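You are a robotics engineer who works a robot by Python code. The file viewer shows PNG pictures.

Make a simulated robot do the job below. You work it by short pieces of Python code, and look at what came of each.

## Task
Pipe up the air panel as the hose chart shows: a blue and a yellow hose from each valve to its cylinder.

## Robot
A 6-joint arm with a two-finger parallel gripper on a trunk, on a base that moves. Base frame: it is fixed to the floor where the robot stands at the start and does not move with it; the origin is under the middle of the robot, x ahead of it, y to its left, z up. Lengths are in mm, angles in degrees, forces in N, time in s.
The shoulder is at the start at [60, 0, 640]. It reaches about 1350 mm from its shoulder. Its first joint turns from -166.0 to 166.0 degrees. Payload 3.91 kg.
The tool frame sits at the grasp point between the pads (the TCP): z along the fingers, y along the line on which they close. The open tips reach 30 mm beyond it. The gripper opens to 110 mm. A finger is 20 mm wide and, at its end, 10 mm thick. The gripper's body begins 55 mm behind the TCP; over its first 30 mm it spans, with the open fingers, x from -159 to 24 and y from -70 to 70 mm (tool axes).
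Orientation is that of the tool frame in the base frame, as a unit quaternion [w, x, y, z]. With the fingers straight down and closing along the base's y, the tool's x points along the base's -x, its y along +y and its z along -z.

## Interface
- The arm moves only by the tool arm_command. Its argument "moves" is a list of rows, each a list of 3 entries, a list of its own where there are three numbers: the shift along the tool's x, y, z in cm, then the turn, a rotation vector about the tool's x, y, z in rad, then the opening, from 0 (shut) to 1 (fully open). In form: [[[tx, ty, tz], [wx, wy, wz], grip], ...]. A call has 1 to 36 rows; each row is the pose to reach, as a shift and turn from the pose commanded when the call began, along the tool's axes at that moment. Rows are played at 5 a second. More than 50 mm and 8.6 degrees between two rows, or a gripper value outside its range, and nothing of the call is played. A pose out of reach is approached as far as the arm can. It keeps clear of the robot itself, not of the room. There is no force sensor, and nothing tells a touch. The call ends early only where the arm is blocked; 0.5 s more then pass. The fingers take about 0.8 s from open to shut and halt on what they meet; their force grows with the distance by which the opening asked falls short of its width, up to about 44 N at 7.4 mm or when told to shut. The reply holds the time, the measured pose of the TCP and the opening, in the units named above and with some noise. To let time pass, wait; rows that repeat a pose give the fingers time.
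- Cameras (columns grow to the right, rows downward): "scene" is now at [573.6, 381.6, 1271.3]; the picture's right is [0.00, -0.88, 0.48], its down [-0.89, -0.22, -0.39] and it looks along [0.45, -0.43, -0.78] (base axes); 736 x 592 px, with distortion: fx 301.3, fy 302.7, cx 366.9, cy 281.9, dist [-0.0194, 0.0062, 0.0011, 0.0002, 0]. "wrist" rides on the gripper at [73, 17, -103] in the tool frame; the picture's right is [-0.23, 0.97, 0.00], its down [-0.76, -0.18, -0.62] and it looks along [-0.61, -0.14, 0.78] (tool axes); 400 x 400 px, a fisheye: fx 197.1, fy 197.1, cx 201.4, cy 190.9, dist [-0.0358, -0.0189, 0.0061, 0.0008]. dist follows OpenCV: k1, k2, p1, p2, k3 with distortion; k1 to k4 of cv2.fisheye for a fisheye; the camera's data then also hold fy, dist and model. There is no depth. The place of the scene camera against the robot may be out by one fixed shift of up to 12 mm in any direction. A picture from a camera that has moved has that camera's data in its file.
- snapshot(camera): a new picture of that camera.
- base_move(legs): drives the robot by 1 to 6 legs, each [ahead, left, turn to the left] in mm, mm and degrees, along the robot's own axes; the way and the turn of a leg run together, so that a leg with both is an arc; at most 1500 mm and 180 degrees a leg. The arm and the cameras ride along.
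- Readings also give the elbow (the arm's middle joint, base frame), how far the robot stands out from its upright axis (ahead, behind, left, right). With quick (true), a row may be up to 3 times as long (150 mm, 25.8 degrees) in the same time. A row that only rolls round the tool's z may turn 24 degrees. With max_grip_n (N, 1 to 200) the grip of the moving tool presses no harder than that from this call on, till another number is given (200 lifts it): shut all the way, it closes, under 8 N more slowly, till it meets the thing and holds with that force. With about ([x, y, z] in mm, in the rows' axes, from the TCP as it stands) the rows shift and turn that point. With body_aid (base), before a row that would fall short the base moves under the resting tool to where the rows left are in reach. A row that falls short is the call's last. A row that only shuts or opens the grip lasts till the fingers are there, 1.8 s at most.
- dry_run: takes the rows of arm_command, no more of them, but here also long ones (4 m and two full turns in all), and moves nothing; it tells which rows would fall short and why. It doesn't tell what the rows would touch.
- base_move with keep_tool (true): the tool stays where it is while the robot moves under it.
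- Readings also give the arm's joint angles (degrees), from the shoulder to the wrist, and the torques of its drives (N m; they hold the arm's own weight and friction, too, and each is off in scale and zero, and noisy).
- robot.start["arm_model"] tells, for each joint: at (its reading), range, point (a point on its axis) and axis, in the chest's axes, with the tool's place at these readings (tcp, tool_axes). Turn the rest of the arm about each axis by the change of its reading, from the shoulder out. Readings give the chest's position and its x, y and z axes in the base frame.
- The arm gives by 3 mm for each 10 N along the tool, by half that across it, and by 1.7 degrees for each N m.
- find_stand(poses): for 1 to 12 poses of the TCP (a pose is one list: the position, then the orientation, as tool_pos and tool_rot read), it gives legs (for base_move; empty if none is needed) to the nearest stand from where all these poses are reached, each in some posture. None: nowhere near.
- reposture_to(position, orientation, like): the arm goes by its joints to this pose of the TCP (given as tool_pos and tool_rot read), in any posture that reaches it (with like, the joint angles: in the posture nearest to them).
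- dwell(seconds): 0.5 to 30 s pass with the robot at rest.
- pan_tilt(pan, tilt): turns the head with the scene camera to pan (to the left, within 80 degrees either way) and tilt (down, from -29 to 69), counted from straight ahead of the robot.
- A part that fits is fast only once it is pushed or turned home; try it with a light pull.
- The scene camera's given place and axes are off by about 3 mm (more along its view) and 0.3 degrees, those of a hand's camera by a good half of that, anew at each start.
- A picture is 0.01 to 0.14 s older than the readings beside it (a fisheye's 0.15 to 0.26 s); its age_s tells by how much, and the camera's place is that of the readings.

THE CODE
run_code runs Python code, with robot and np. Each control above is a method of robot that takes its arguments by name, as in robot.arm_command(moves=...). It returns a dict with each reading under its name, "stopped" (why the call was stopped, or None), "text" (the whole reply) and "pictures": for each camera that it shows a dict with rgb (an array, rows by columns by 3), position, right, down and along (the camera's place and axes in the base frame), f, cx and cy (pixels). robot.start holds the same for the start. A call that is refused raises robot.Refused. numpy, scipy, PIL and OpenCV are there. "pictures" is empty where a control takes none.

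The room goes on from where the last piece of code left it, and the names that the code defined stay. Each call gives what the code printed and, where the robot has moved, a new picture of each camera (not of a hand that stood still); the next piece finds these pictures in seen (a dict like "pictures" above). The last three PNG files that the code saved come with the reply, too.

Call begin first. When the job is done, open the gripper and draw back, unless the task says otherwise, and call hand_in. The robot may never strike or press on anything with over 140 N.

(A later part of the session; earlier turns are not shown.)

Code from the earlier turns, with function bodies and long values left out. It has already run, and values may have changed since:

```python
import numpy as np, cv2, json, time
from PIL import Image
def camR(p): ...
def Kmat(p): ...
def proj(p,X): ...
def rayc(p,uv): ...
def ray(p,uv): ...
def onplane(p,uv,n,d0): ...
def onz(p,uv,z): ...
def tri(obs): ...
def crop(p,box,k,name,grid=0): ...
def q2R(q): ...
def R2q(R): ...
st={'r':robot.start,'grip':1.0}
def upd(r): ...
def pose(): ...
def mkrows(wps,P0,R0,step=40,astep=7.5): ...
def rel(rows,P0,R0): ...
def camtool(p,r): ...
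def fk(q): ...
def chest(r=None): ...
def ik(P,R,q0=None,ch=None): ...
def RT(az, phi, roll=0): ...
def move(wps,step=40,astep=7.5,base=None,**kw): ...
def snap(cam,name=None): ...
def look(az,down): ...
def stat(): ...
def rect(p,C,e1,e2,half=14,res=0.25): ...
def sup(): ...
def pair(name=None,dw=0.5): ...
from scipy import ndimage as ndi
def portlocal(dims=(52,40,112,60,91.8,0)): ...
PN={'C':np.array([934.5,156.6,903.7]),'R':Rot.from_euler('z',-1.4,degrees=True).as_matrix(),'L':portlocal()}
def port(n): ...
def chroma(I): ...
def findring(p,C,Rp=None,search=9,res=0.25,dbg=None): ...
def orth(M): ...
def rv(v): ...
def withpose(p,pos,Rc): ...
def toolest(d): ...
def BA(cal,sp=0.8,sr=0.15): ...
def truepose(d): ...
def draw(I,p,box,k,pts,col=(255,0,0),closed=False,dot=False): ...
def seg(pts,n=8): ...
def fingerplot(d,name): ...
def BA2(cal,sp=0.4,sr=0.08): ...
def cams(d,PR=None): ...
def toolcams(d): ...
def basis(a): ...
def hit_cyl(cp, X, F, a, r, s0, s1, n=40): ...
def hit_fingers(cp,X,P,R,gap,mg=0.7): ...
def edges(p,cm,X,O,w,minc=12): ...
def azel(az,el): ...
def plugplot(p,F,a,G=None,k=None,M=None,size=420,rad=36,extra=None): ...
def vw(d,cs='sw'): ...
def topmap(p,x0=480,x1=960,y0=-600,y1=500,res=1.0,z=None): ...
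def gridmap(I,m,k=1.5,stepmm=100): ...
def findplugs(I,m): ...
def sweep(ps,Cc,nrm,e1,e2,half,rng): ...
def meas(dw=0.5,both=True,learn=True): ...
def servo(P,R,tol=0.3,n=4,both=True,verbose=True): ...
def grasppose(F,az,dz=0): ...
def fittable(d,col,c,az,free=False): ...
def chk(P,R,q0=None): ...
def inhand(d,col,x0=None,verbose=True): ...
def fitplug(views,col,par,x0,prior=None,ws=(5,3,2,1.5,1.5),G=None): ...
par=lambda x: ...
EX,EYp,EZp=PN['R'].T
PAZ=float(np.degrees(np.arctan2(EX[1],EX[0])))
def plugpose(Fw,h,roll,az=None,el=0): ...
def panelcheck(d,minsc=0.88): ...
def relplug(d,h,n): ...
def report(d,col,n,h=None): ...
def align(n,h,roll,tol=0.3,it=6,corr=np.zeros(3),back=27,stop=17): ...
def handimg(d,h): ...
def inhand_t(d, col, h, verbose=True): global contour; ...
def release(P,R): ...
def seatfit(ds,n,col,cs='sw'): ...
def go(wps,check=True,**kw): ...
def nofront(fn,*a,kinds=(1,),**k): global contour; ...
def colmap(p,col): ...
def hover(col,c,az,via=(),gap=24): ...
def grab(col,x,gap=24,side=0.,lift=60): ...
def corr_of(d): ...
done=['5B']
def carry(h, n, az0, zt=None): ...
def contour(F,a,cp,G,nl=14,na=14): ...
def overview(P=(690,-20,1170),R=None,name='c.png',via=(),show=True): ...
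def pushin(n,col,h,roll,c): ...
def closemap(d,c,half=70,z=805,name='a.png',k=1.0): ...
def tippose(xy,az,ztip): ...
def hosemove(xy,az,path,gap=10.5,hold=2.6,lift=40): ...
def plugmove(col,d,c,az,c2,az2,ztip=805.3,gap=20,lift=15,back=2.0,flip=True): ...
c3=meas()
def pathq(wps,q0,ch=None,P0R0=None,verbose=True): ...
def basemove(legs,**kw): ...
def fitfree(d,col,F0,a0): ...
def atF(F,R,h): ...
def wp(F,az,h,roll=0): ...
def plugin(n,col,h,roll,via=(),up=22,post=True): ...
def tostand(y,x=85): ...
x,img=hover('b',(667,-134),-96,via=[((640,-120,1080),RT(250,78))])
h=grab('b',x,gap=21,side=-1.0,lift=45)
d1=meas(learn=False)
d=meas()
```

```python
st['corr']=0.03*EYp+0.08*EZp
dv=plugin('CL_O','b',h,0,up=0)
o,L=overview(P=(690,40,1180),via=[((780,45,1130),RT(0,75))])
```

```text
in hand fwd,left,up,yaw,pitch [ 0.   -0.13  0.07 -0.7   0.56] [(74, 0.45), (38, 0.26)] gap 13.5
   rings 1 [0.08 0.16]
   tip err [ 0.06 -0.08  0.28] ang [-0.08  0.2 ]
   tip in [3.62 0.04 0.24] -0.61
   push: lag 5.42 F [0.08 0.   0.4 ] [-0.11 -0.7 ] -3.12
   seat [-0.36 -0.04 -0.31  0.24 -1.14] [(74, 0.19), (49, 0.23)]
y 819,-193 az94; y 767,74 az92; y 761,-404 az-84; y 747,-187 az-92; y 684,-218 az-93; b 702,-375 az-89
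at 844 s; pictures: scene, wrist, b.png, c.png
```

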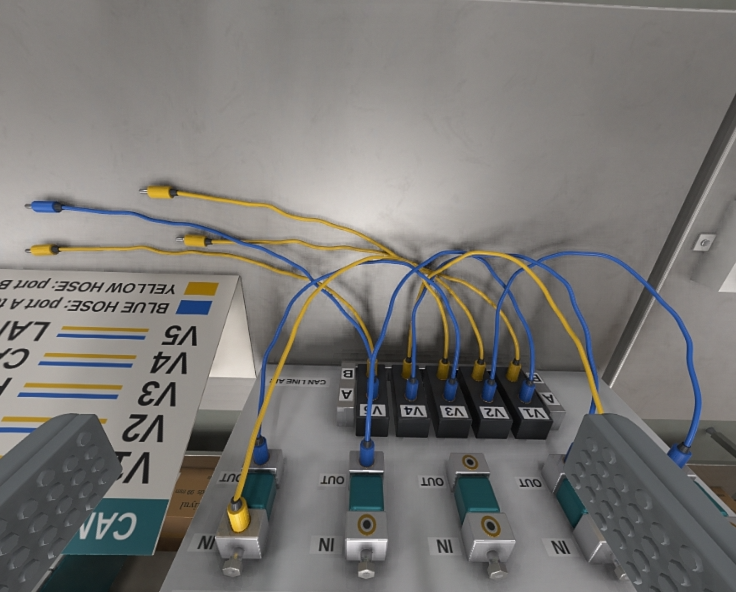

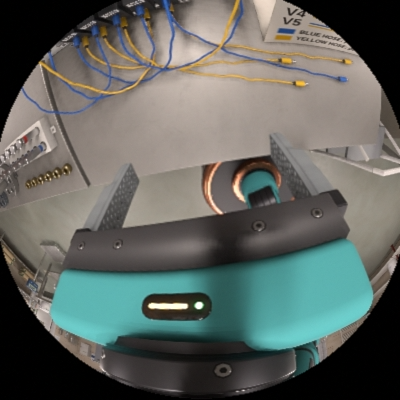

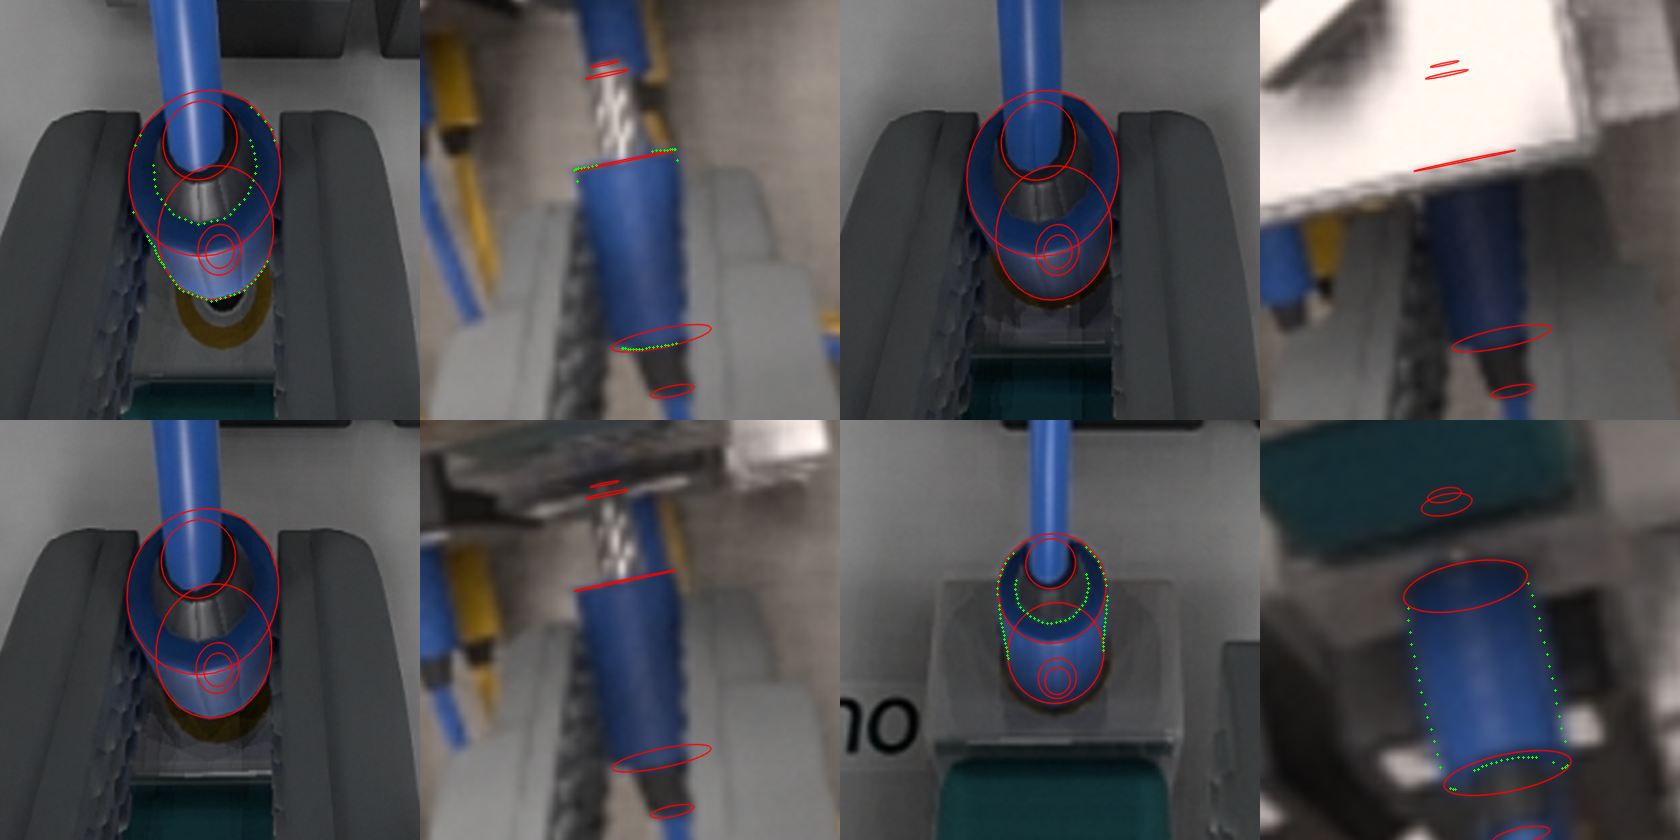

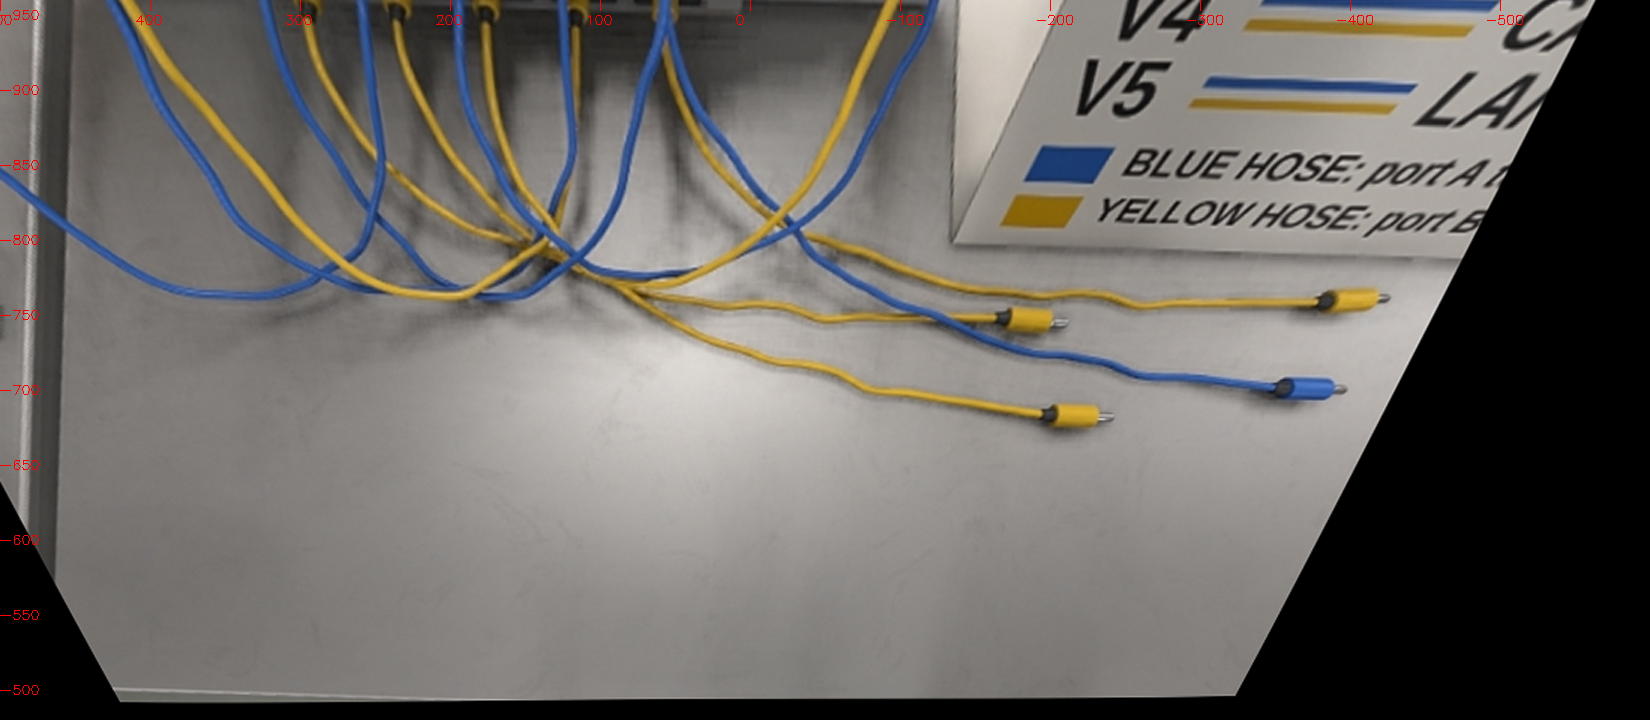

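```python
tostand(595)
x,img=hover('y',(684,-218),-92,via=[((620,300,1180),RT(200,90),0.33),((660,-100,1080),RT(250,78))]);stat()
h=grab('y',x,gap=23,lift=45)
assert go([wp((620,-130,880),245,h),wp((520,70,910),200,h),wp((505,250,950),165,h),wp((600,410,1020),110,h),wp((730,440,1080),55,h),wp((820,410,1095),15,h),wp(port('LF_I')-70*EX+[0,0,30],PAZ,h)],step=22,astep=6)
dv=plugin('LF_I','y',h,0,up=26)
o,L=overview(P=(690,60,1180),via=[((780,330,1180),RT(0,75))])
```

```text
base [82.6, 603.9, 0.0] None
plug [ 683.19 -226.67  807.52  -92.41   -0.21] [(84, 0.25), (74, 0.18)] [0.03 0.07 0.05 0.1  0.11]
t 861.6 P [683.8, -205.5, 877.1] gap 35.8 q [53.3, 32.3, 0.0, 67.3, -15.8, 62.9, -136.3] err [-0.5   1.17  0.02] [ 0.16  0.09 -0.  ]
  grasp err [ 0.66  0.57 -0.32]
in hand fwd,left,up,yaw,pitch [ 0.71 -0.15  0.97 -0.11  0.59] [(60, 0.4), (35, 0.25)] gap 13.3
in hand fwd,left,up,yaw,pitch [ 0.81 -0.09  0.76 -0.41  0.52] [(70, 0.6), (40, 0.21)] gap 13.3
   tip err [-0.57  0.66 -0.22] ang [ 0.06 -0.03]
   tip err [-0.26  0.17 -0.31] ang [ 0.07 -0.03]
   tip in [4.52 0.04 0.3 ] -0.77
   push: lag 5.4 F [0.1  0.08 0.45] [ 0.05 -0.87] -3.17
   seat [ 0.07 -0.16  0.23 -0.33 -0.09] [(74, 0.31), (49, 0.28)]
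y 761,-404 az-83; y 747,-187 az-94; b 701,-375 az-89
at 898 s; pictures: scene, wrist, b.png, c.png
```

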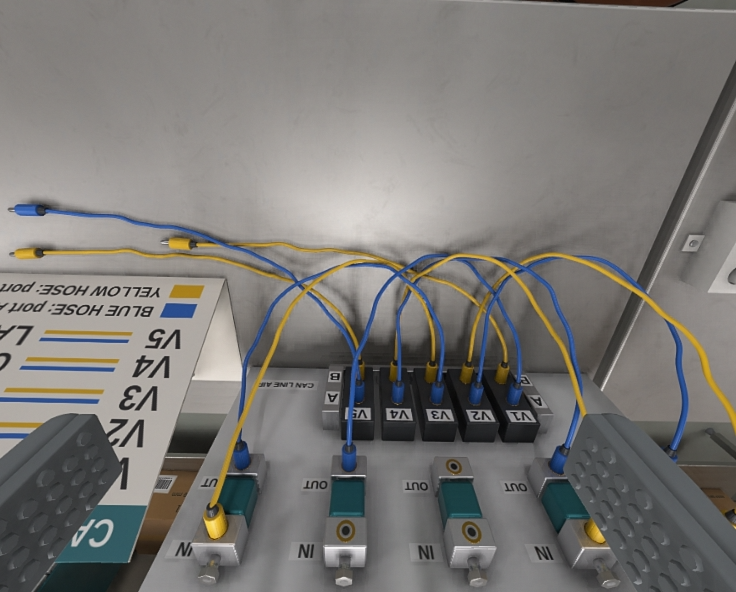

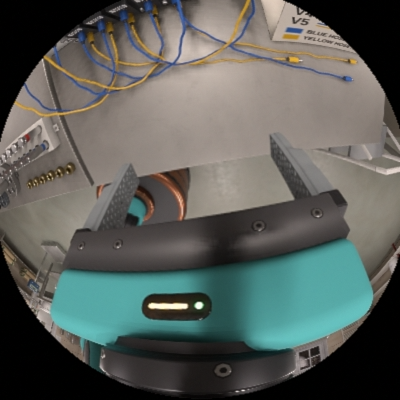

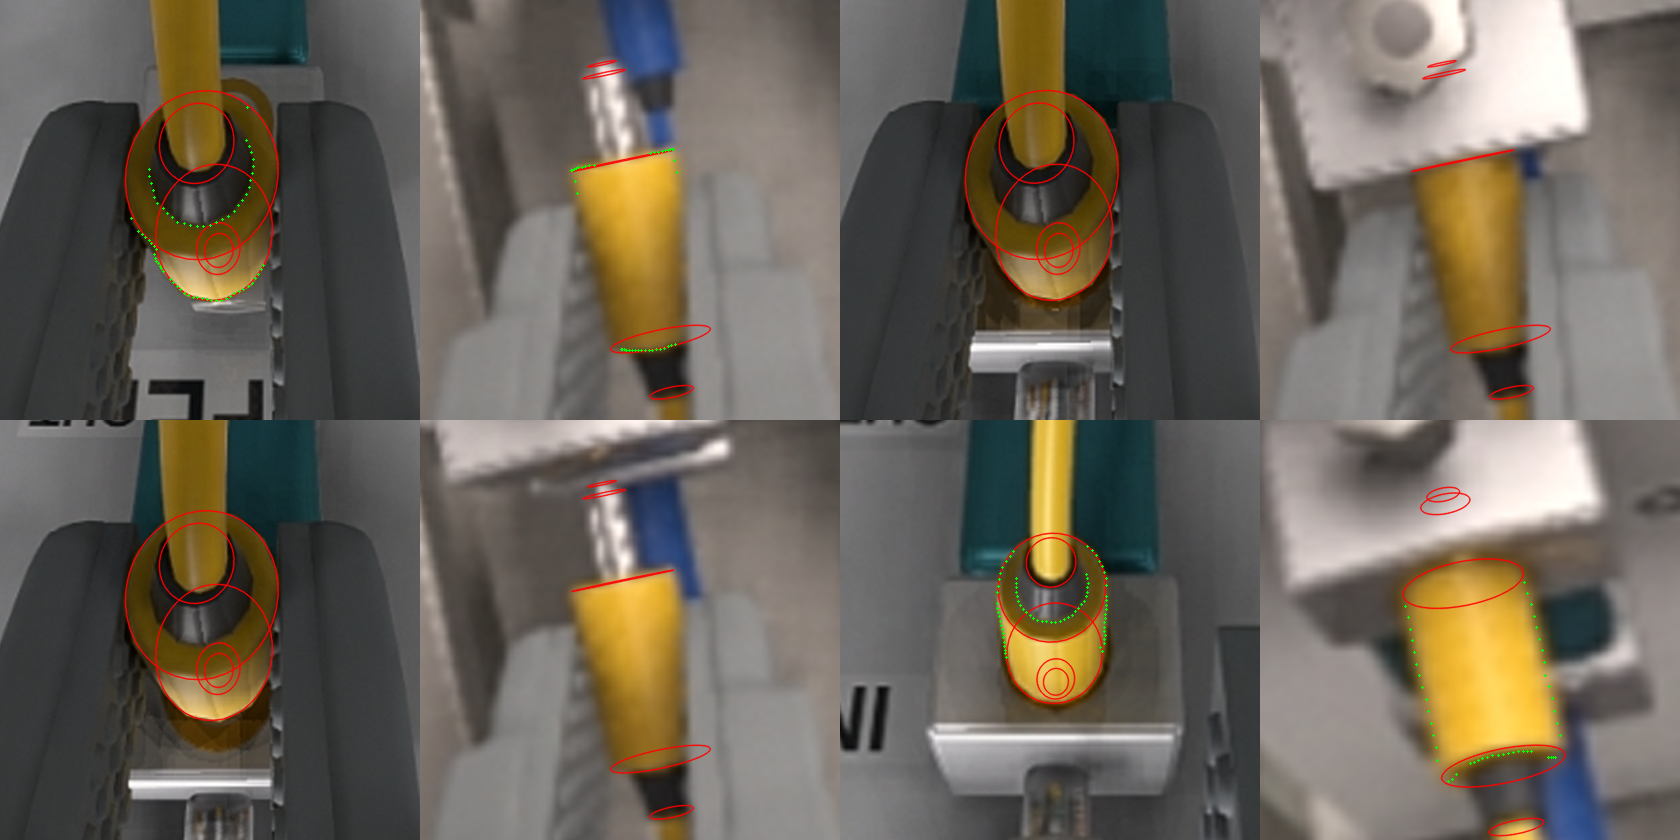

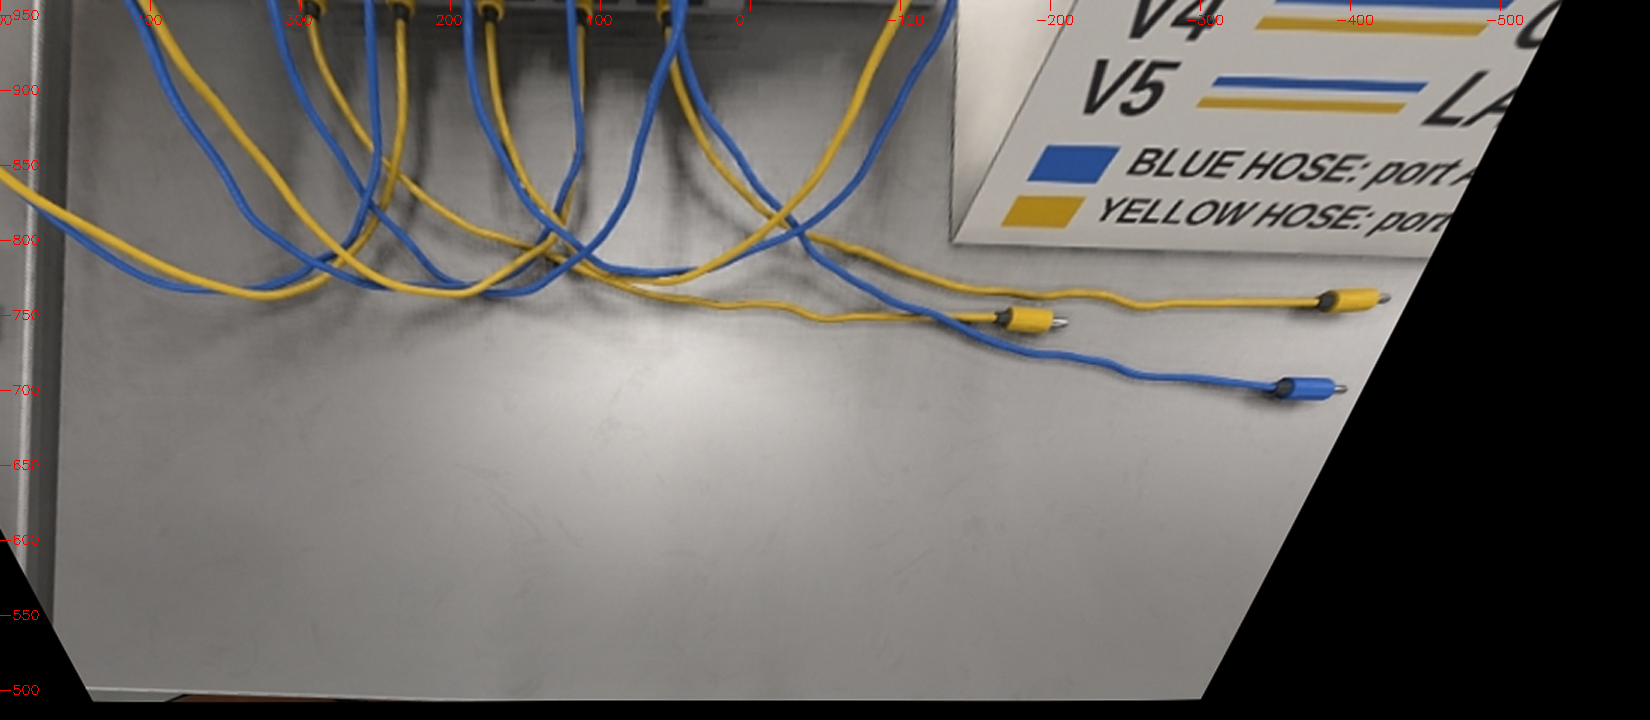

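```python
tostand(365)
print(chk(*plugpose(port('LA_O')+7*EX,h,0),[20,10,0,80,10,70,160]))
x,img=hover('b',(701,-375),-90,via=[((620,100,1180),RT(200,90),0.33),((660,-250,1080),RT(250,78))]);stat()
h=grab('b',x,gap=24,lift=45)
assert go([wp((630,-280,890),245,h),wp((520,-90,930),205,h),wp((520,90,970),165,h),wp((600,240,1020),110,h),wp((720,260,1055),55,h),wp((815,190,1045),15,h),wp(port('LA_O')-70*EX+[0,0,20],PAZ,h)],step=22,astep=6)
d=meas();print(panelcheck(d));inhand(d,'b',h['x']);
```

```text
base [86.7, 363.3, 0.3] None
(True, array([ 16.08,  12.54,   0.  ,  82.85,   6.03,  62.98, 163.83]))
plug [ 701.54 -381.38  807.62  -91.7    -0.19] [(84, 0.24), (74, 0.19)] [0.03 0.07 0.05 0.1  0.12]
t 913.1 P [701.7, -362.1, 877.3] gap 36.5 q [49.4, 26.4, 0.0, 76.7, -17.1, 60.1, -133.0] err [0.7  1.47 0.32] [ 0.08  0.24 -0.05]
  grasp err [-0.24 -0.05  0.36]
in hand fwd,left,up,yaw,pitch [-0.15 -0.14 -0.1  -0.11 -0.1 ] [(64, 0.46), (37, 0.47)] gap 12.9
[('w', 'LA_I', np.float64(-0.01), np.float64(0.1))]
in hand fwd,left,up,yaw,pitch [-0.71 -0.06 -0.05 -0.25  0.29] [(77, 0.53), (35, 0.34)] gap 12.9
at 932 s; pictures: scene, wrist
```

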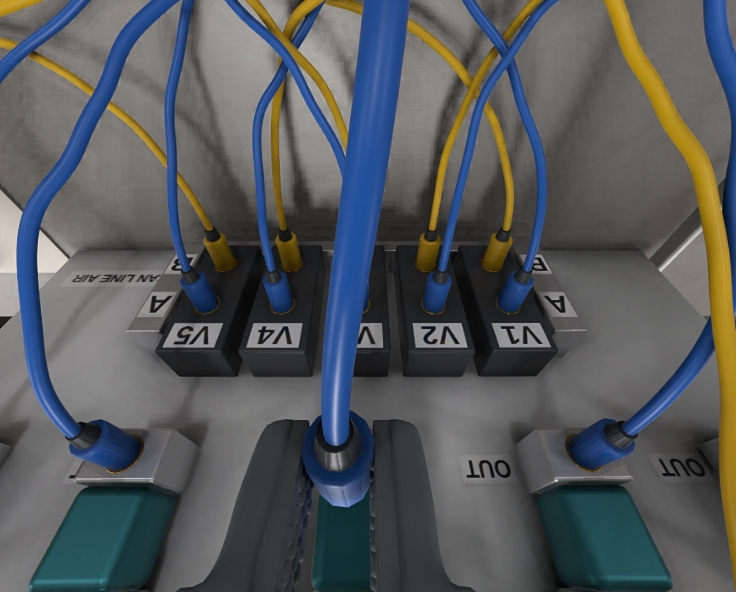

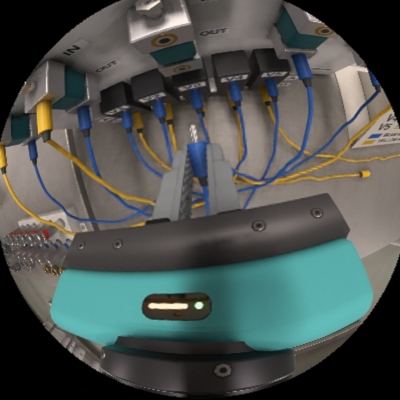

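```python
st['corr']=0.03*EYp+0.12*EZp
dv=plugin('LA_O','b',h,0,up=0)
o,L=overview(P=(690,-20,1180),via=[((780,150,1150),RT(0,75))])
```

```text
in hand fwd,left,up,yaw,pitch [-0.73 -0.05 -0.03 -0.23  0.3 ] [(78, 0.53), (30, 0.46)] gap 12.9
   tip err [-1.03 -0.35  0.18] ang [0.22 0.04]
   tip in [ 5.94 -0.03  0.35] -0.83
   push: lag 5.5 F [ 0.   -0.06  0.46] [ 0.32 -1.06] -3.85
   seat [-0.01 -0.15  0.03  0.08 -0.38] [(74, 0.22), (46, 0.32)]
y 761,-403 az-84; y 736,-178 az-92
at 947 s; pictures: scene, wrist, b.png, c.png
```

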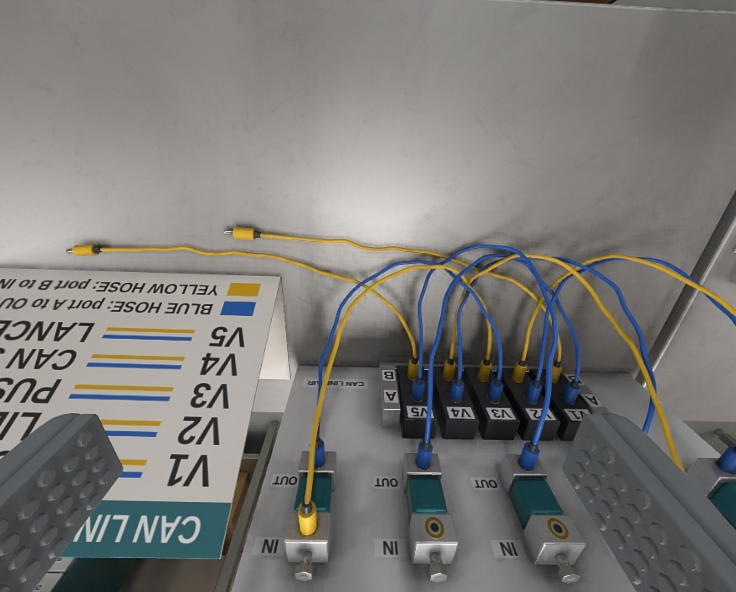

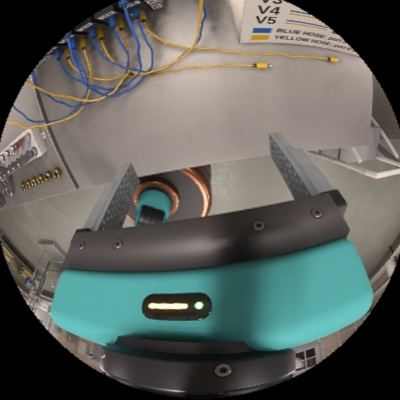

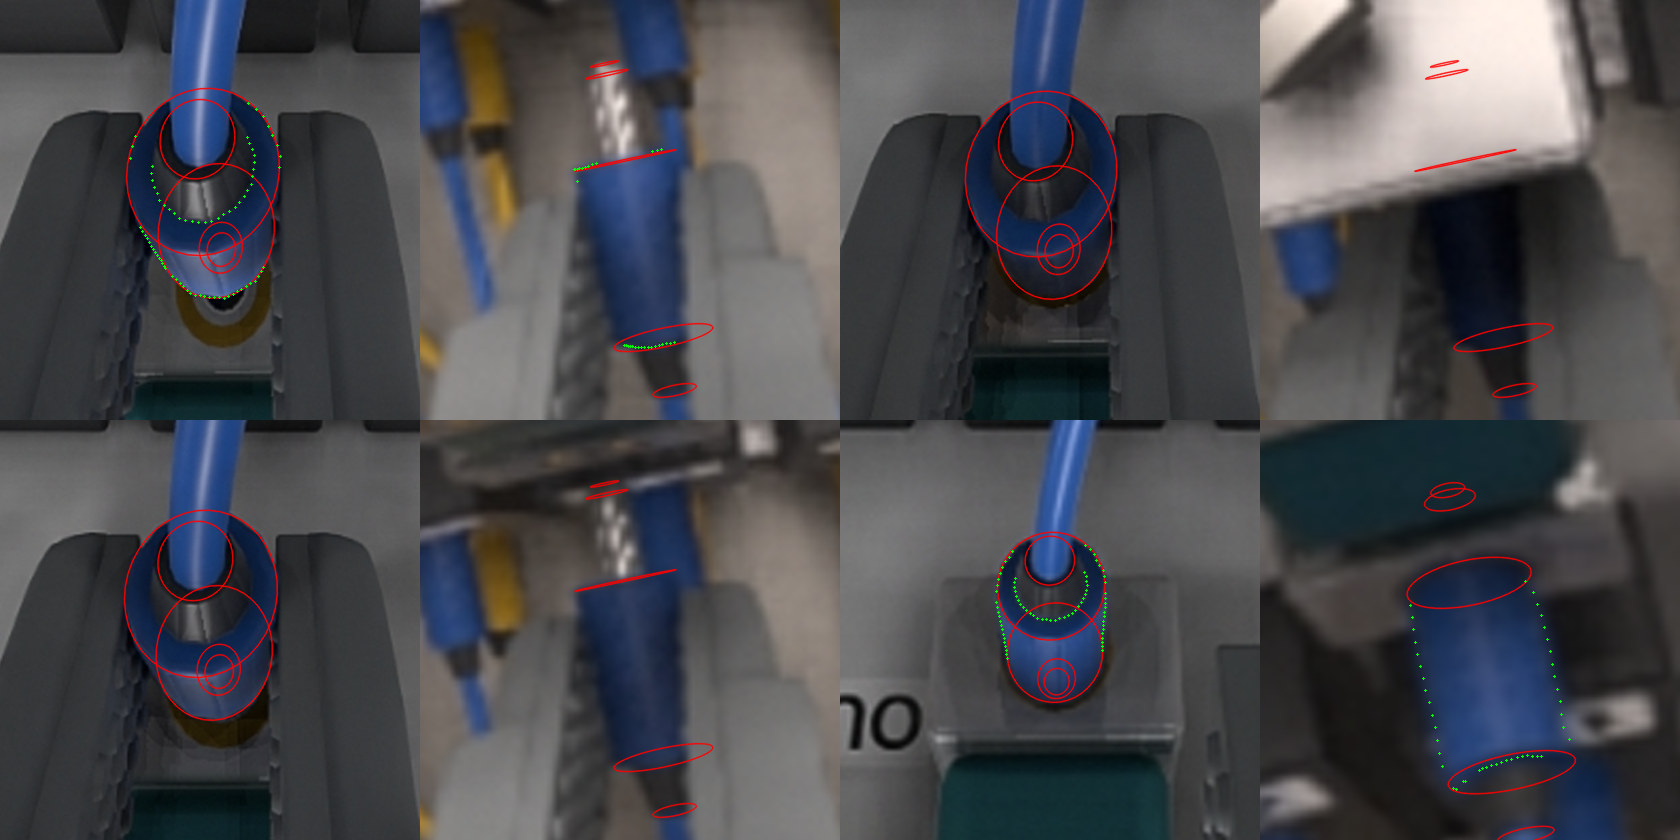

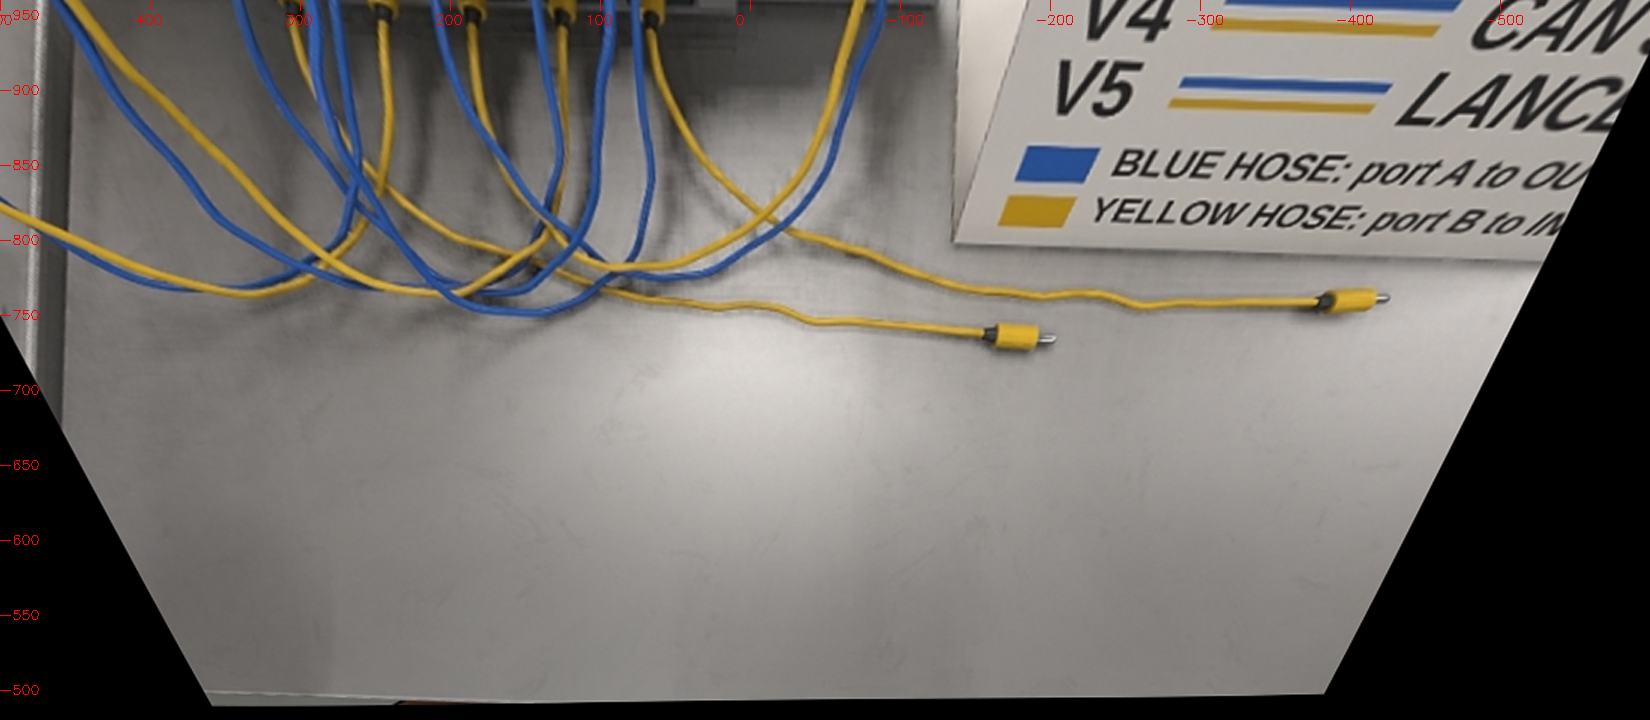

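```python
tostand(-130)
x,img=hover('y',(736,-178),-92,via=[((660,-170,1080),RT(255,78))]);Image.fromarray(img).save('a.png');stat()
closemap(st['hov'],(745,-178),50,z=802.3,name='b.png',k=1.3)
```

```text
base [85.5, -128.1, 0.1] None
plug [ 735.95 -188.13  807.5   -94.51   -0.19] [(84, 0.22), (74, 0.27)] [0.03 0.07 0.05 0.1  0.12]
t 962.0 P [736.6, -168.7, 877.9] gap 36.3 q [-3.6, 2.0, 0.0, 109.9, -24.0, 71.9, -75.8] err [ 0.2  -2.03  0.72] [ 0.16 -0.11 -0.13]
at 962 s; pictures: scene, wrist, a.png, b.png
```

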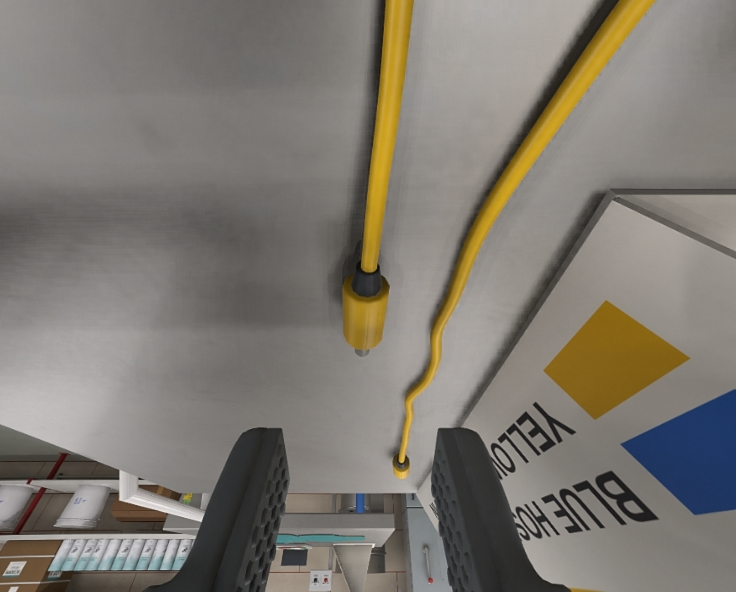

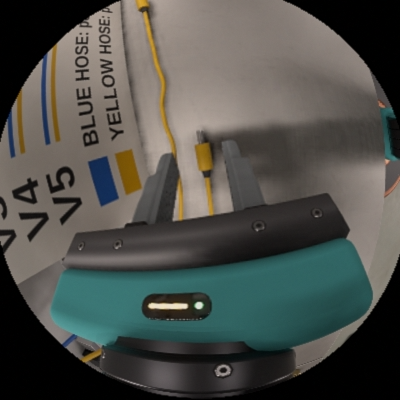

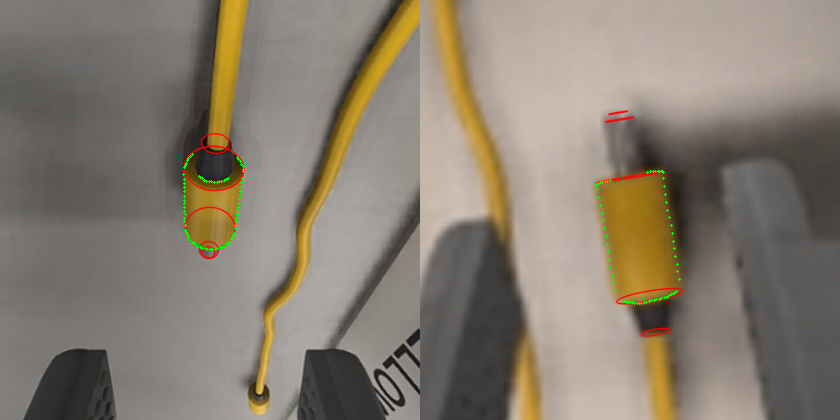

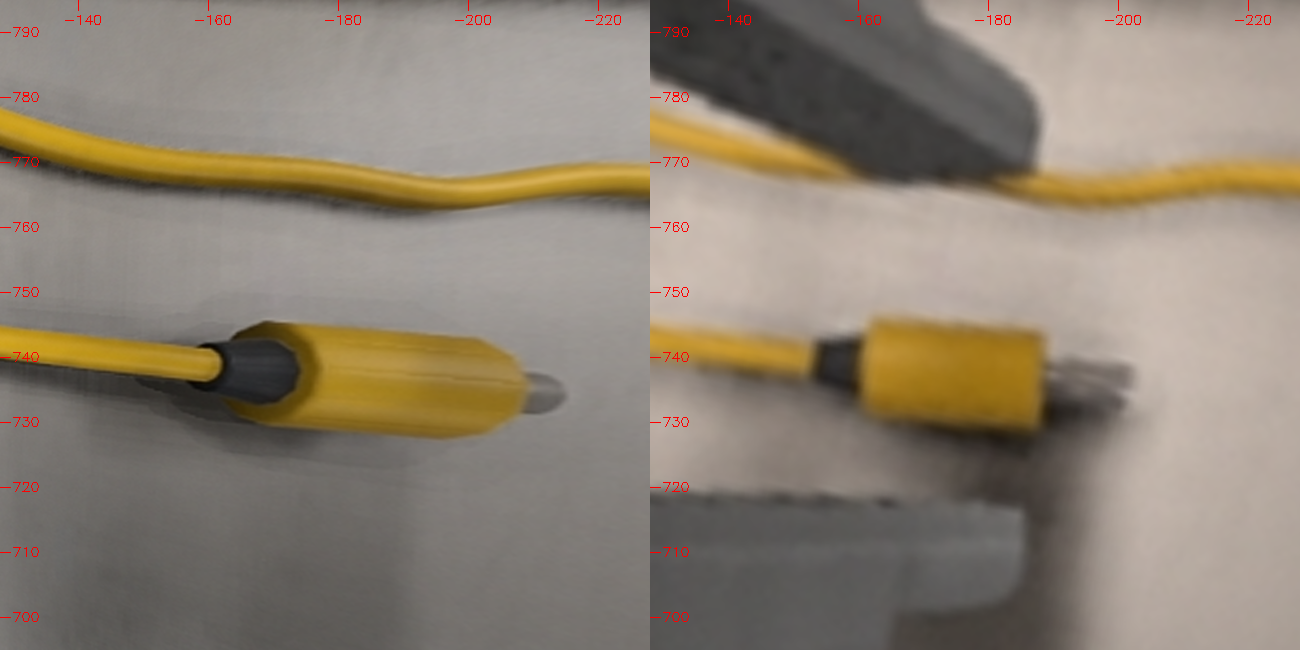

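```python
h=grab('y',x,gap=22,side=-0.5,lift=35)
assert go([wp((680,-125,900),270,h),wp((670,-50,990),290,h),wp((730,0,1060),315,h),wp((805,30,1085),340,h),wp(port('CL_I')-70*EX+[0,0,28],PAZ,h)],step=20,astep=6)
d=meas();print(panelcheck(d));inhand(d,'y',h['x']);stat()
```

```text
grasp err [-0.65 -0.28  0.52]
in hand fwd,left,up,yaw,pitch [-0.42 -0.09 -0.42  0.13  0.4 ] [(69, 0.4), (32, 0.29)] gap 13.5
[('s', 'LA_I', np.float64(0.04), np.float64(0.03))]
in hand fwd,left,up,yaw,pitch [-0.48 -0.16 -0.44 -0.64  0.38] [(81, 0.51), (38, 0.38)] gap 13.5
t 974.8 P [840.9, 50.8, 1103.9] gap 13.5 q [-16.1, 4.5, 0.0, 83.3, -7.1, 70.4, -160.6] err [0.99 0.22 1.54] [ 0.21 -0.29  0.02]
at 975 s; pictures: scene, wrist
```

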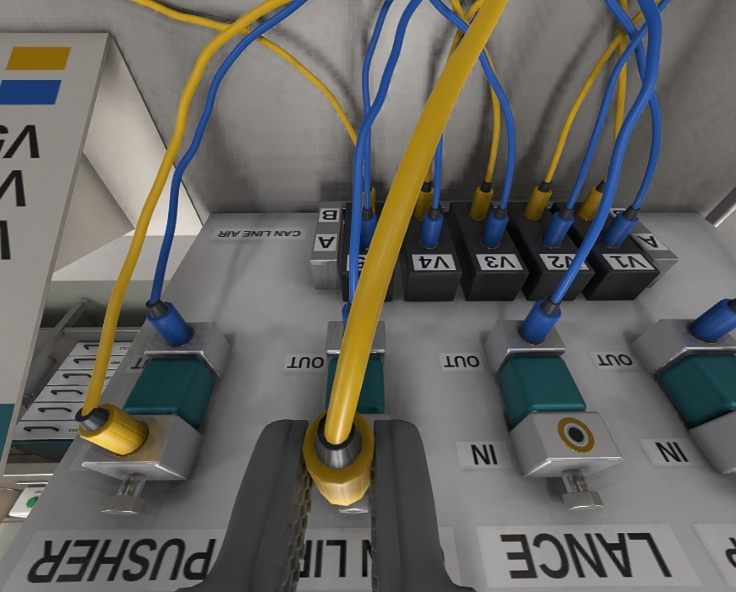

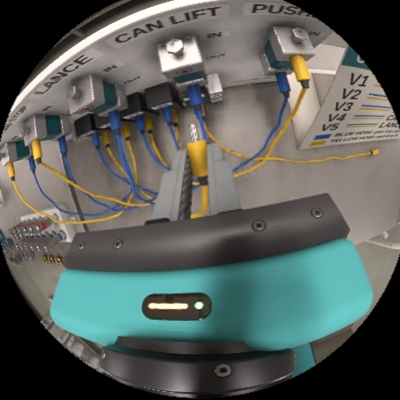

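```python
dv=plugin('CL_I','y',h,0,up=26)
o,L=overview(P=(690,-60,1180),via=[((780,40,1180),RT(0,75))],R=RT(-10,89))
```

```text
in hand fwd,left,up,yaw,pitch [-0.29 -0.17 -0.45 -0.58  0.43] [(78, 0.67), (38, 0.37)] gap 13.5
   rings 1 [0.05 0.09]
   tip err [ 0.3  -0.23 -0.17] ang [-0.18 -0.01]
   tip in [ 4.   -0.15  0.26] -0.79
   push: lag 5.47 F [ 0.03 -0.06  0.39] [-0.21 -0.88] -3.38
   seat [-0.06 -0.2   0.34 -0.05  0.22] [(72, 0.27), (46, 0.25)]
y 819,-189 az92; y 761,-403 az-84; b 845,270 az-166
at 990 s; pictures: scene, wrist, b.png, c.png
```

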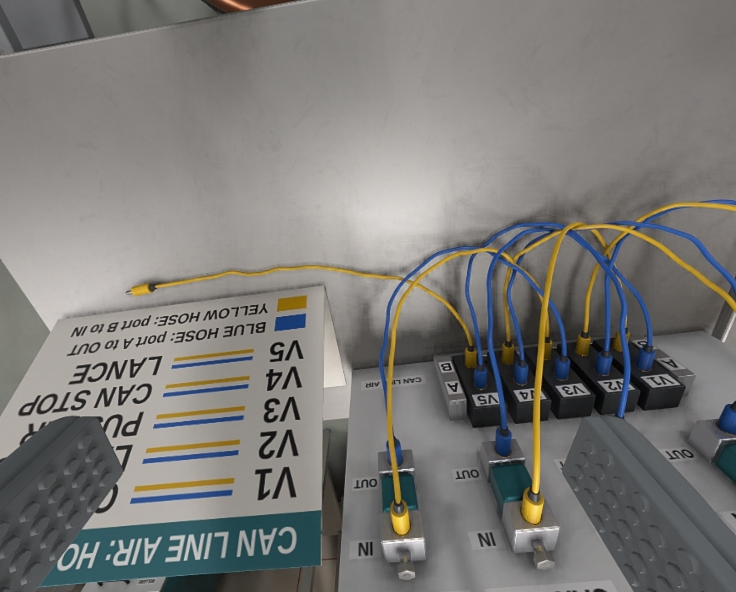

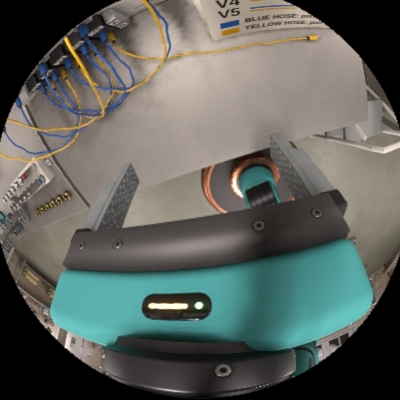

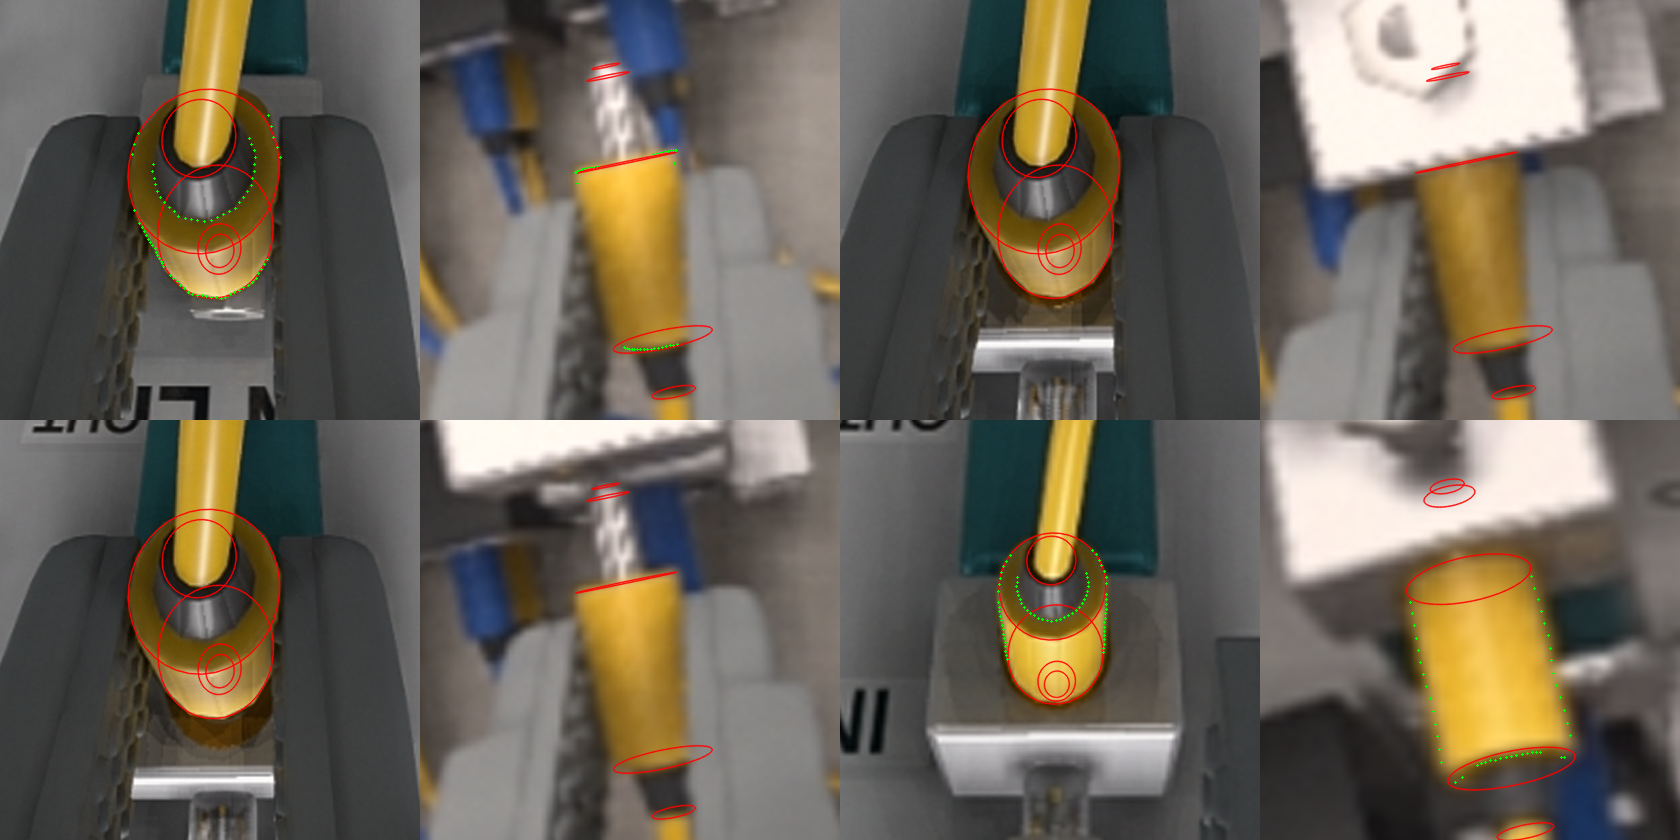

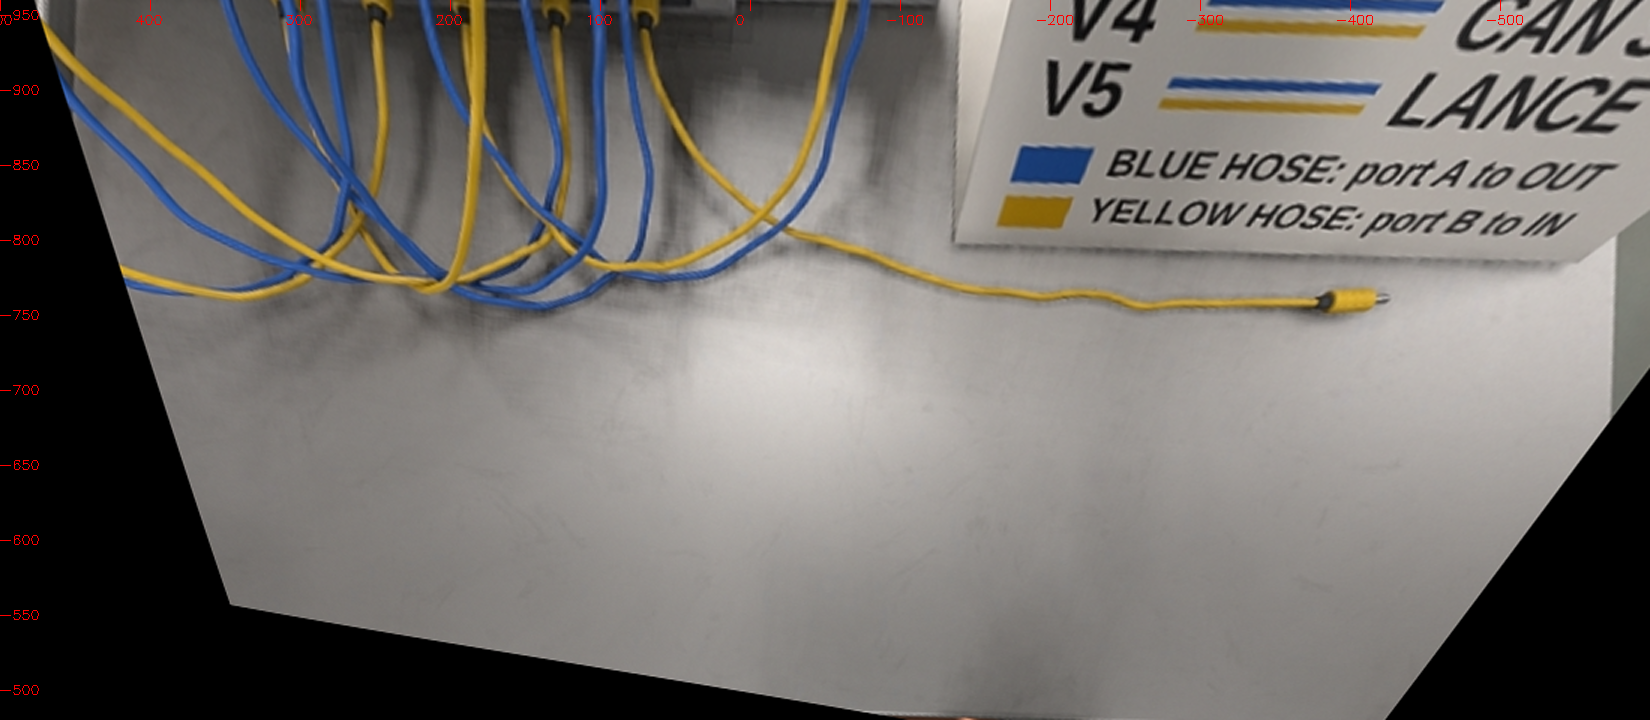

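```python
assert go([((700,-250,1100),RT(-60,90),0.3),(*tippose((750,-325),-90,890),0.3)]);d=meas();closemap(d,(775,-340),70,z=802.3)
cs=cams(d)
def sweep2(ps,Cc,nrm,e1,e2,half,rng):
    sc=[]
    for t in rng:
        Is=[ndi.gaussian_filter(rect(p,Cc+t*nrm,e1,e2,half,0.5).astype(float).mean(2),1.5) for p in ps];Is=[(I-I.mean())/(I.std()+1e-6) for I in Is]
        sc.append((Is[0]*Is[1]).mean())
    return rng[int(np.argmax(sc))],round(max(sc),2)
up_=np.array([0.538,0,1.]);up_=PN['R']@up_/np.linalg.norm(up_)
for hz in (35,85):
    Cc=np.array([795.5+0.538*hz,-325,800.+hz]);print(hz,Cc,sweep2([cams(o)['s'],cams(c3)['s'] if False else cs['w']],Cc,EX,EYp,up_,22,np.arange(-15,15,0.5)))
```

```text
35 [ 814.33 -325.    835.  ] (np.float64(-3.5), np.float64(0.8))
85 [ 841.23 -325.    885.  ] (np.float64(-1.5), np.float64(0.81))
at 994 s; pictures: scene, wrist, a.png
```

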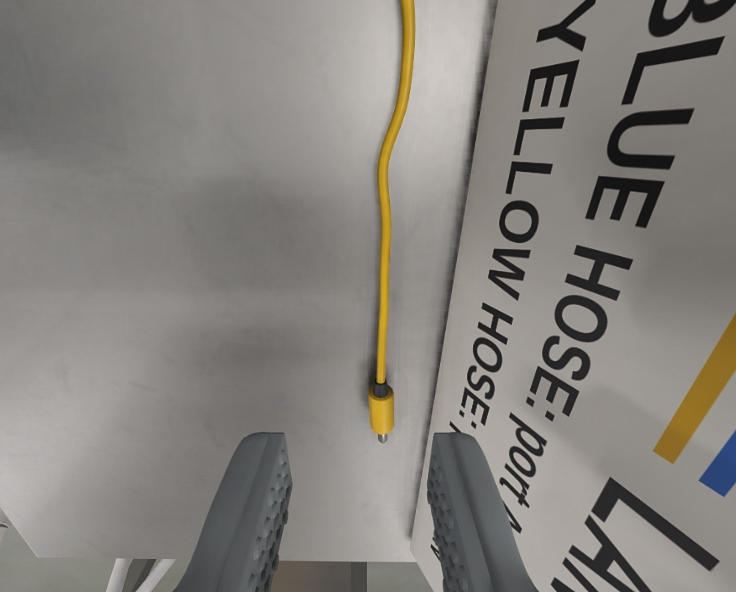

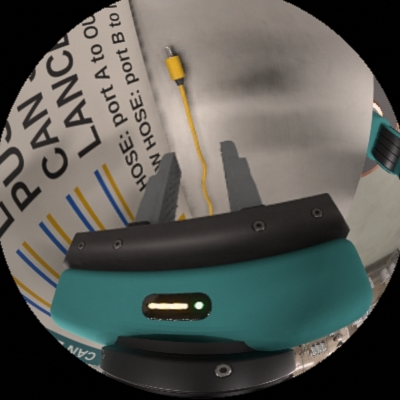

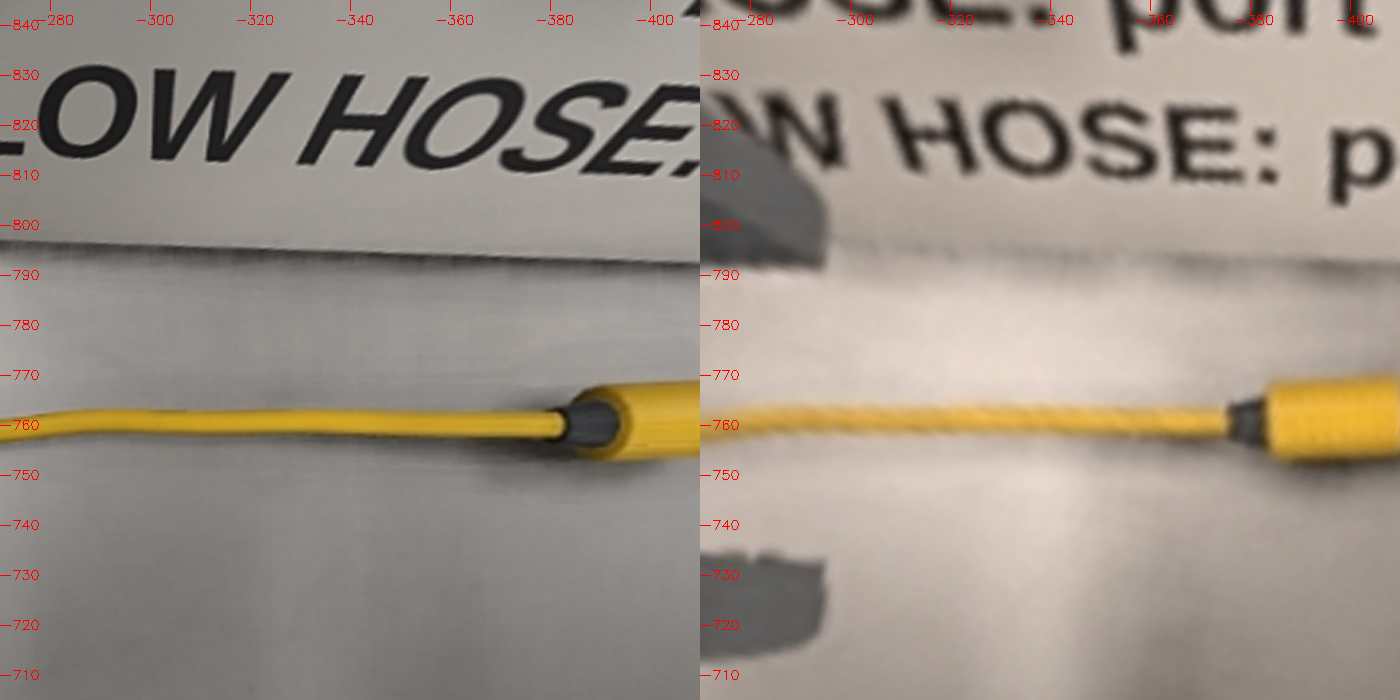

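```python
tippose0=tippose
def tippose(xy,az,ztip):
    R=RT(az,90,4);return np.array([xy[0],xy[1],ztip+0.4])-30*R[:,2],R
print(tippose((760.7,-325),-90,801)[0])
d,dm=hosemove((760.7,-325),-90,[((700,-285),-75),((655,-250),-90),((645,-262),-105)],lift=14)
tippose=tippose0
I,m=topmap(cams(d)['s'],560,800,-450,-200,0.5);Image.fromarray(gridmap(I,m,1.5,20)).save('a.png');print(findplugs(I,m))
```

```text
[ 758.61 -325.    831.33]
  down err [-0.7   0.35 -0.05]
  gap 4.6
  gap 4.6
[('y', array([ 646.94, -316.1 ]), 169.55787403863508, 498.25)]
at 1007 s; pictures: scene, wrist, a.png
```

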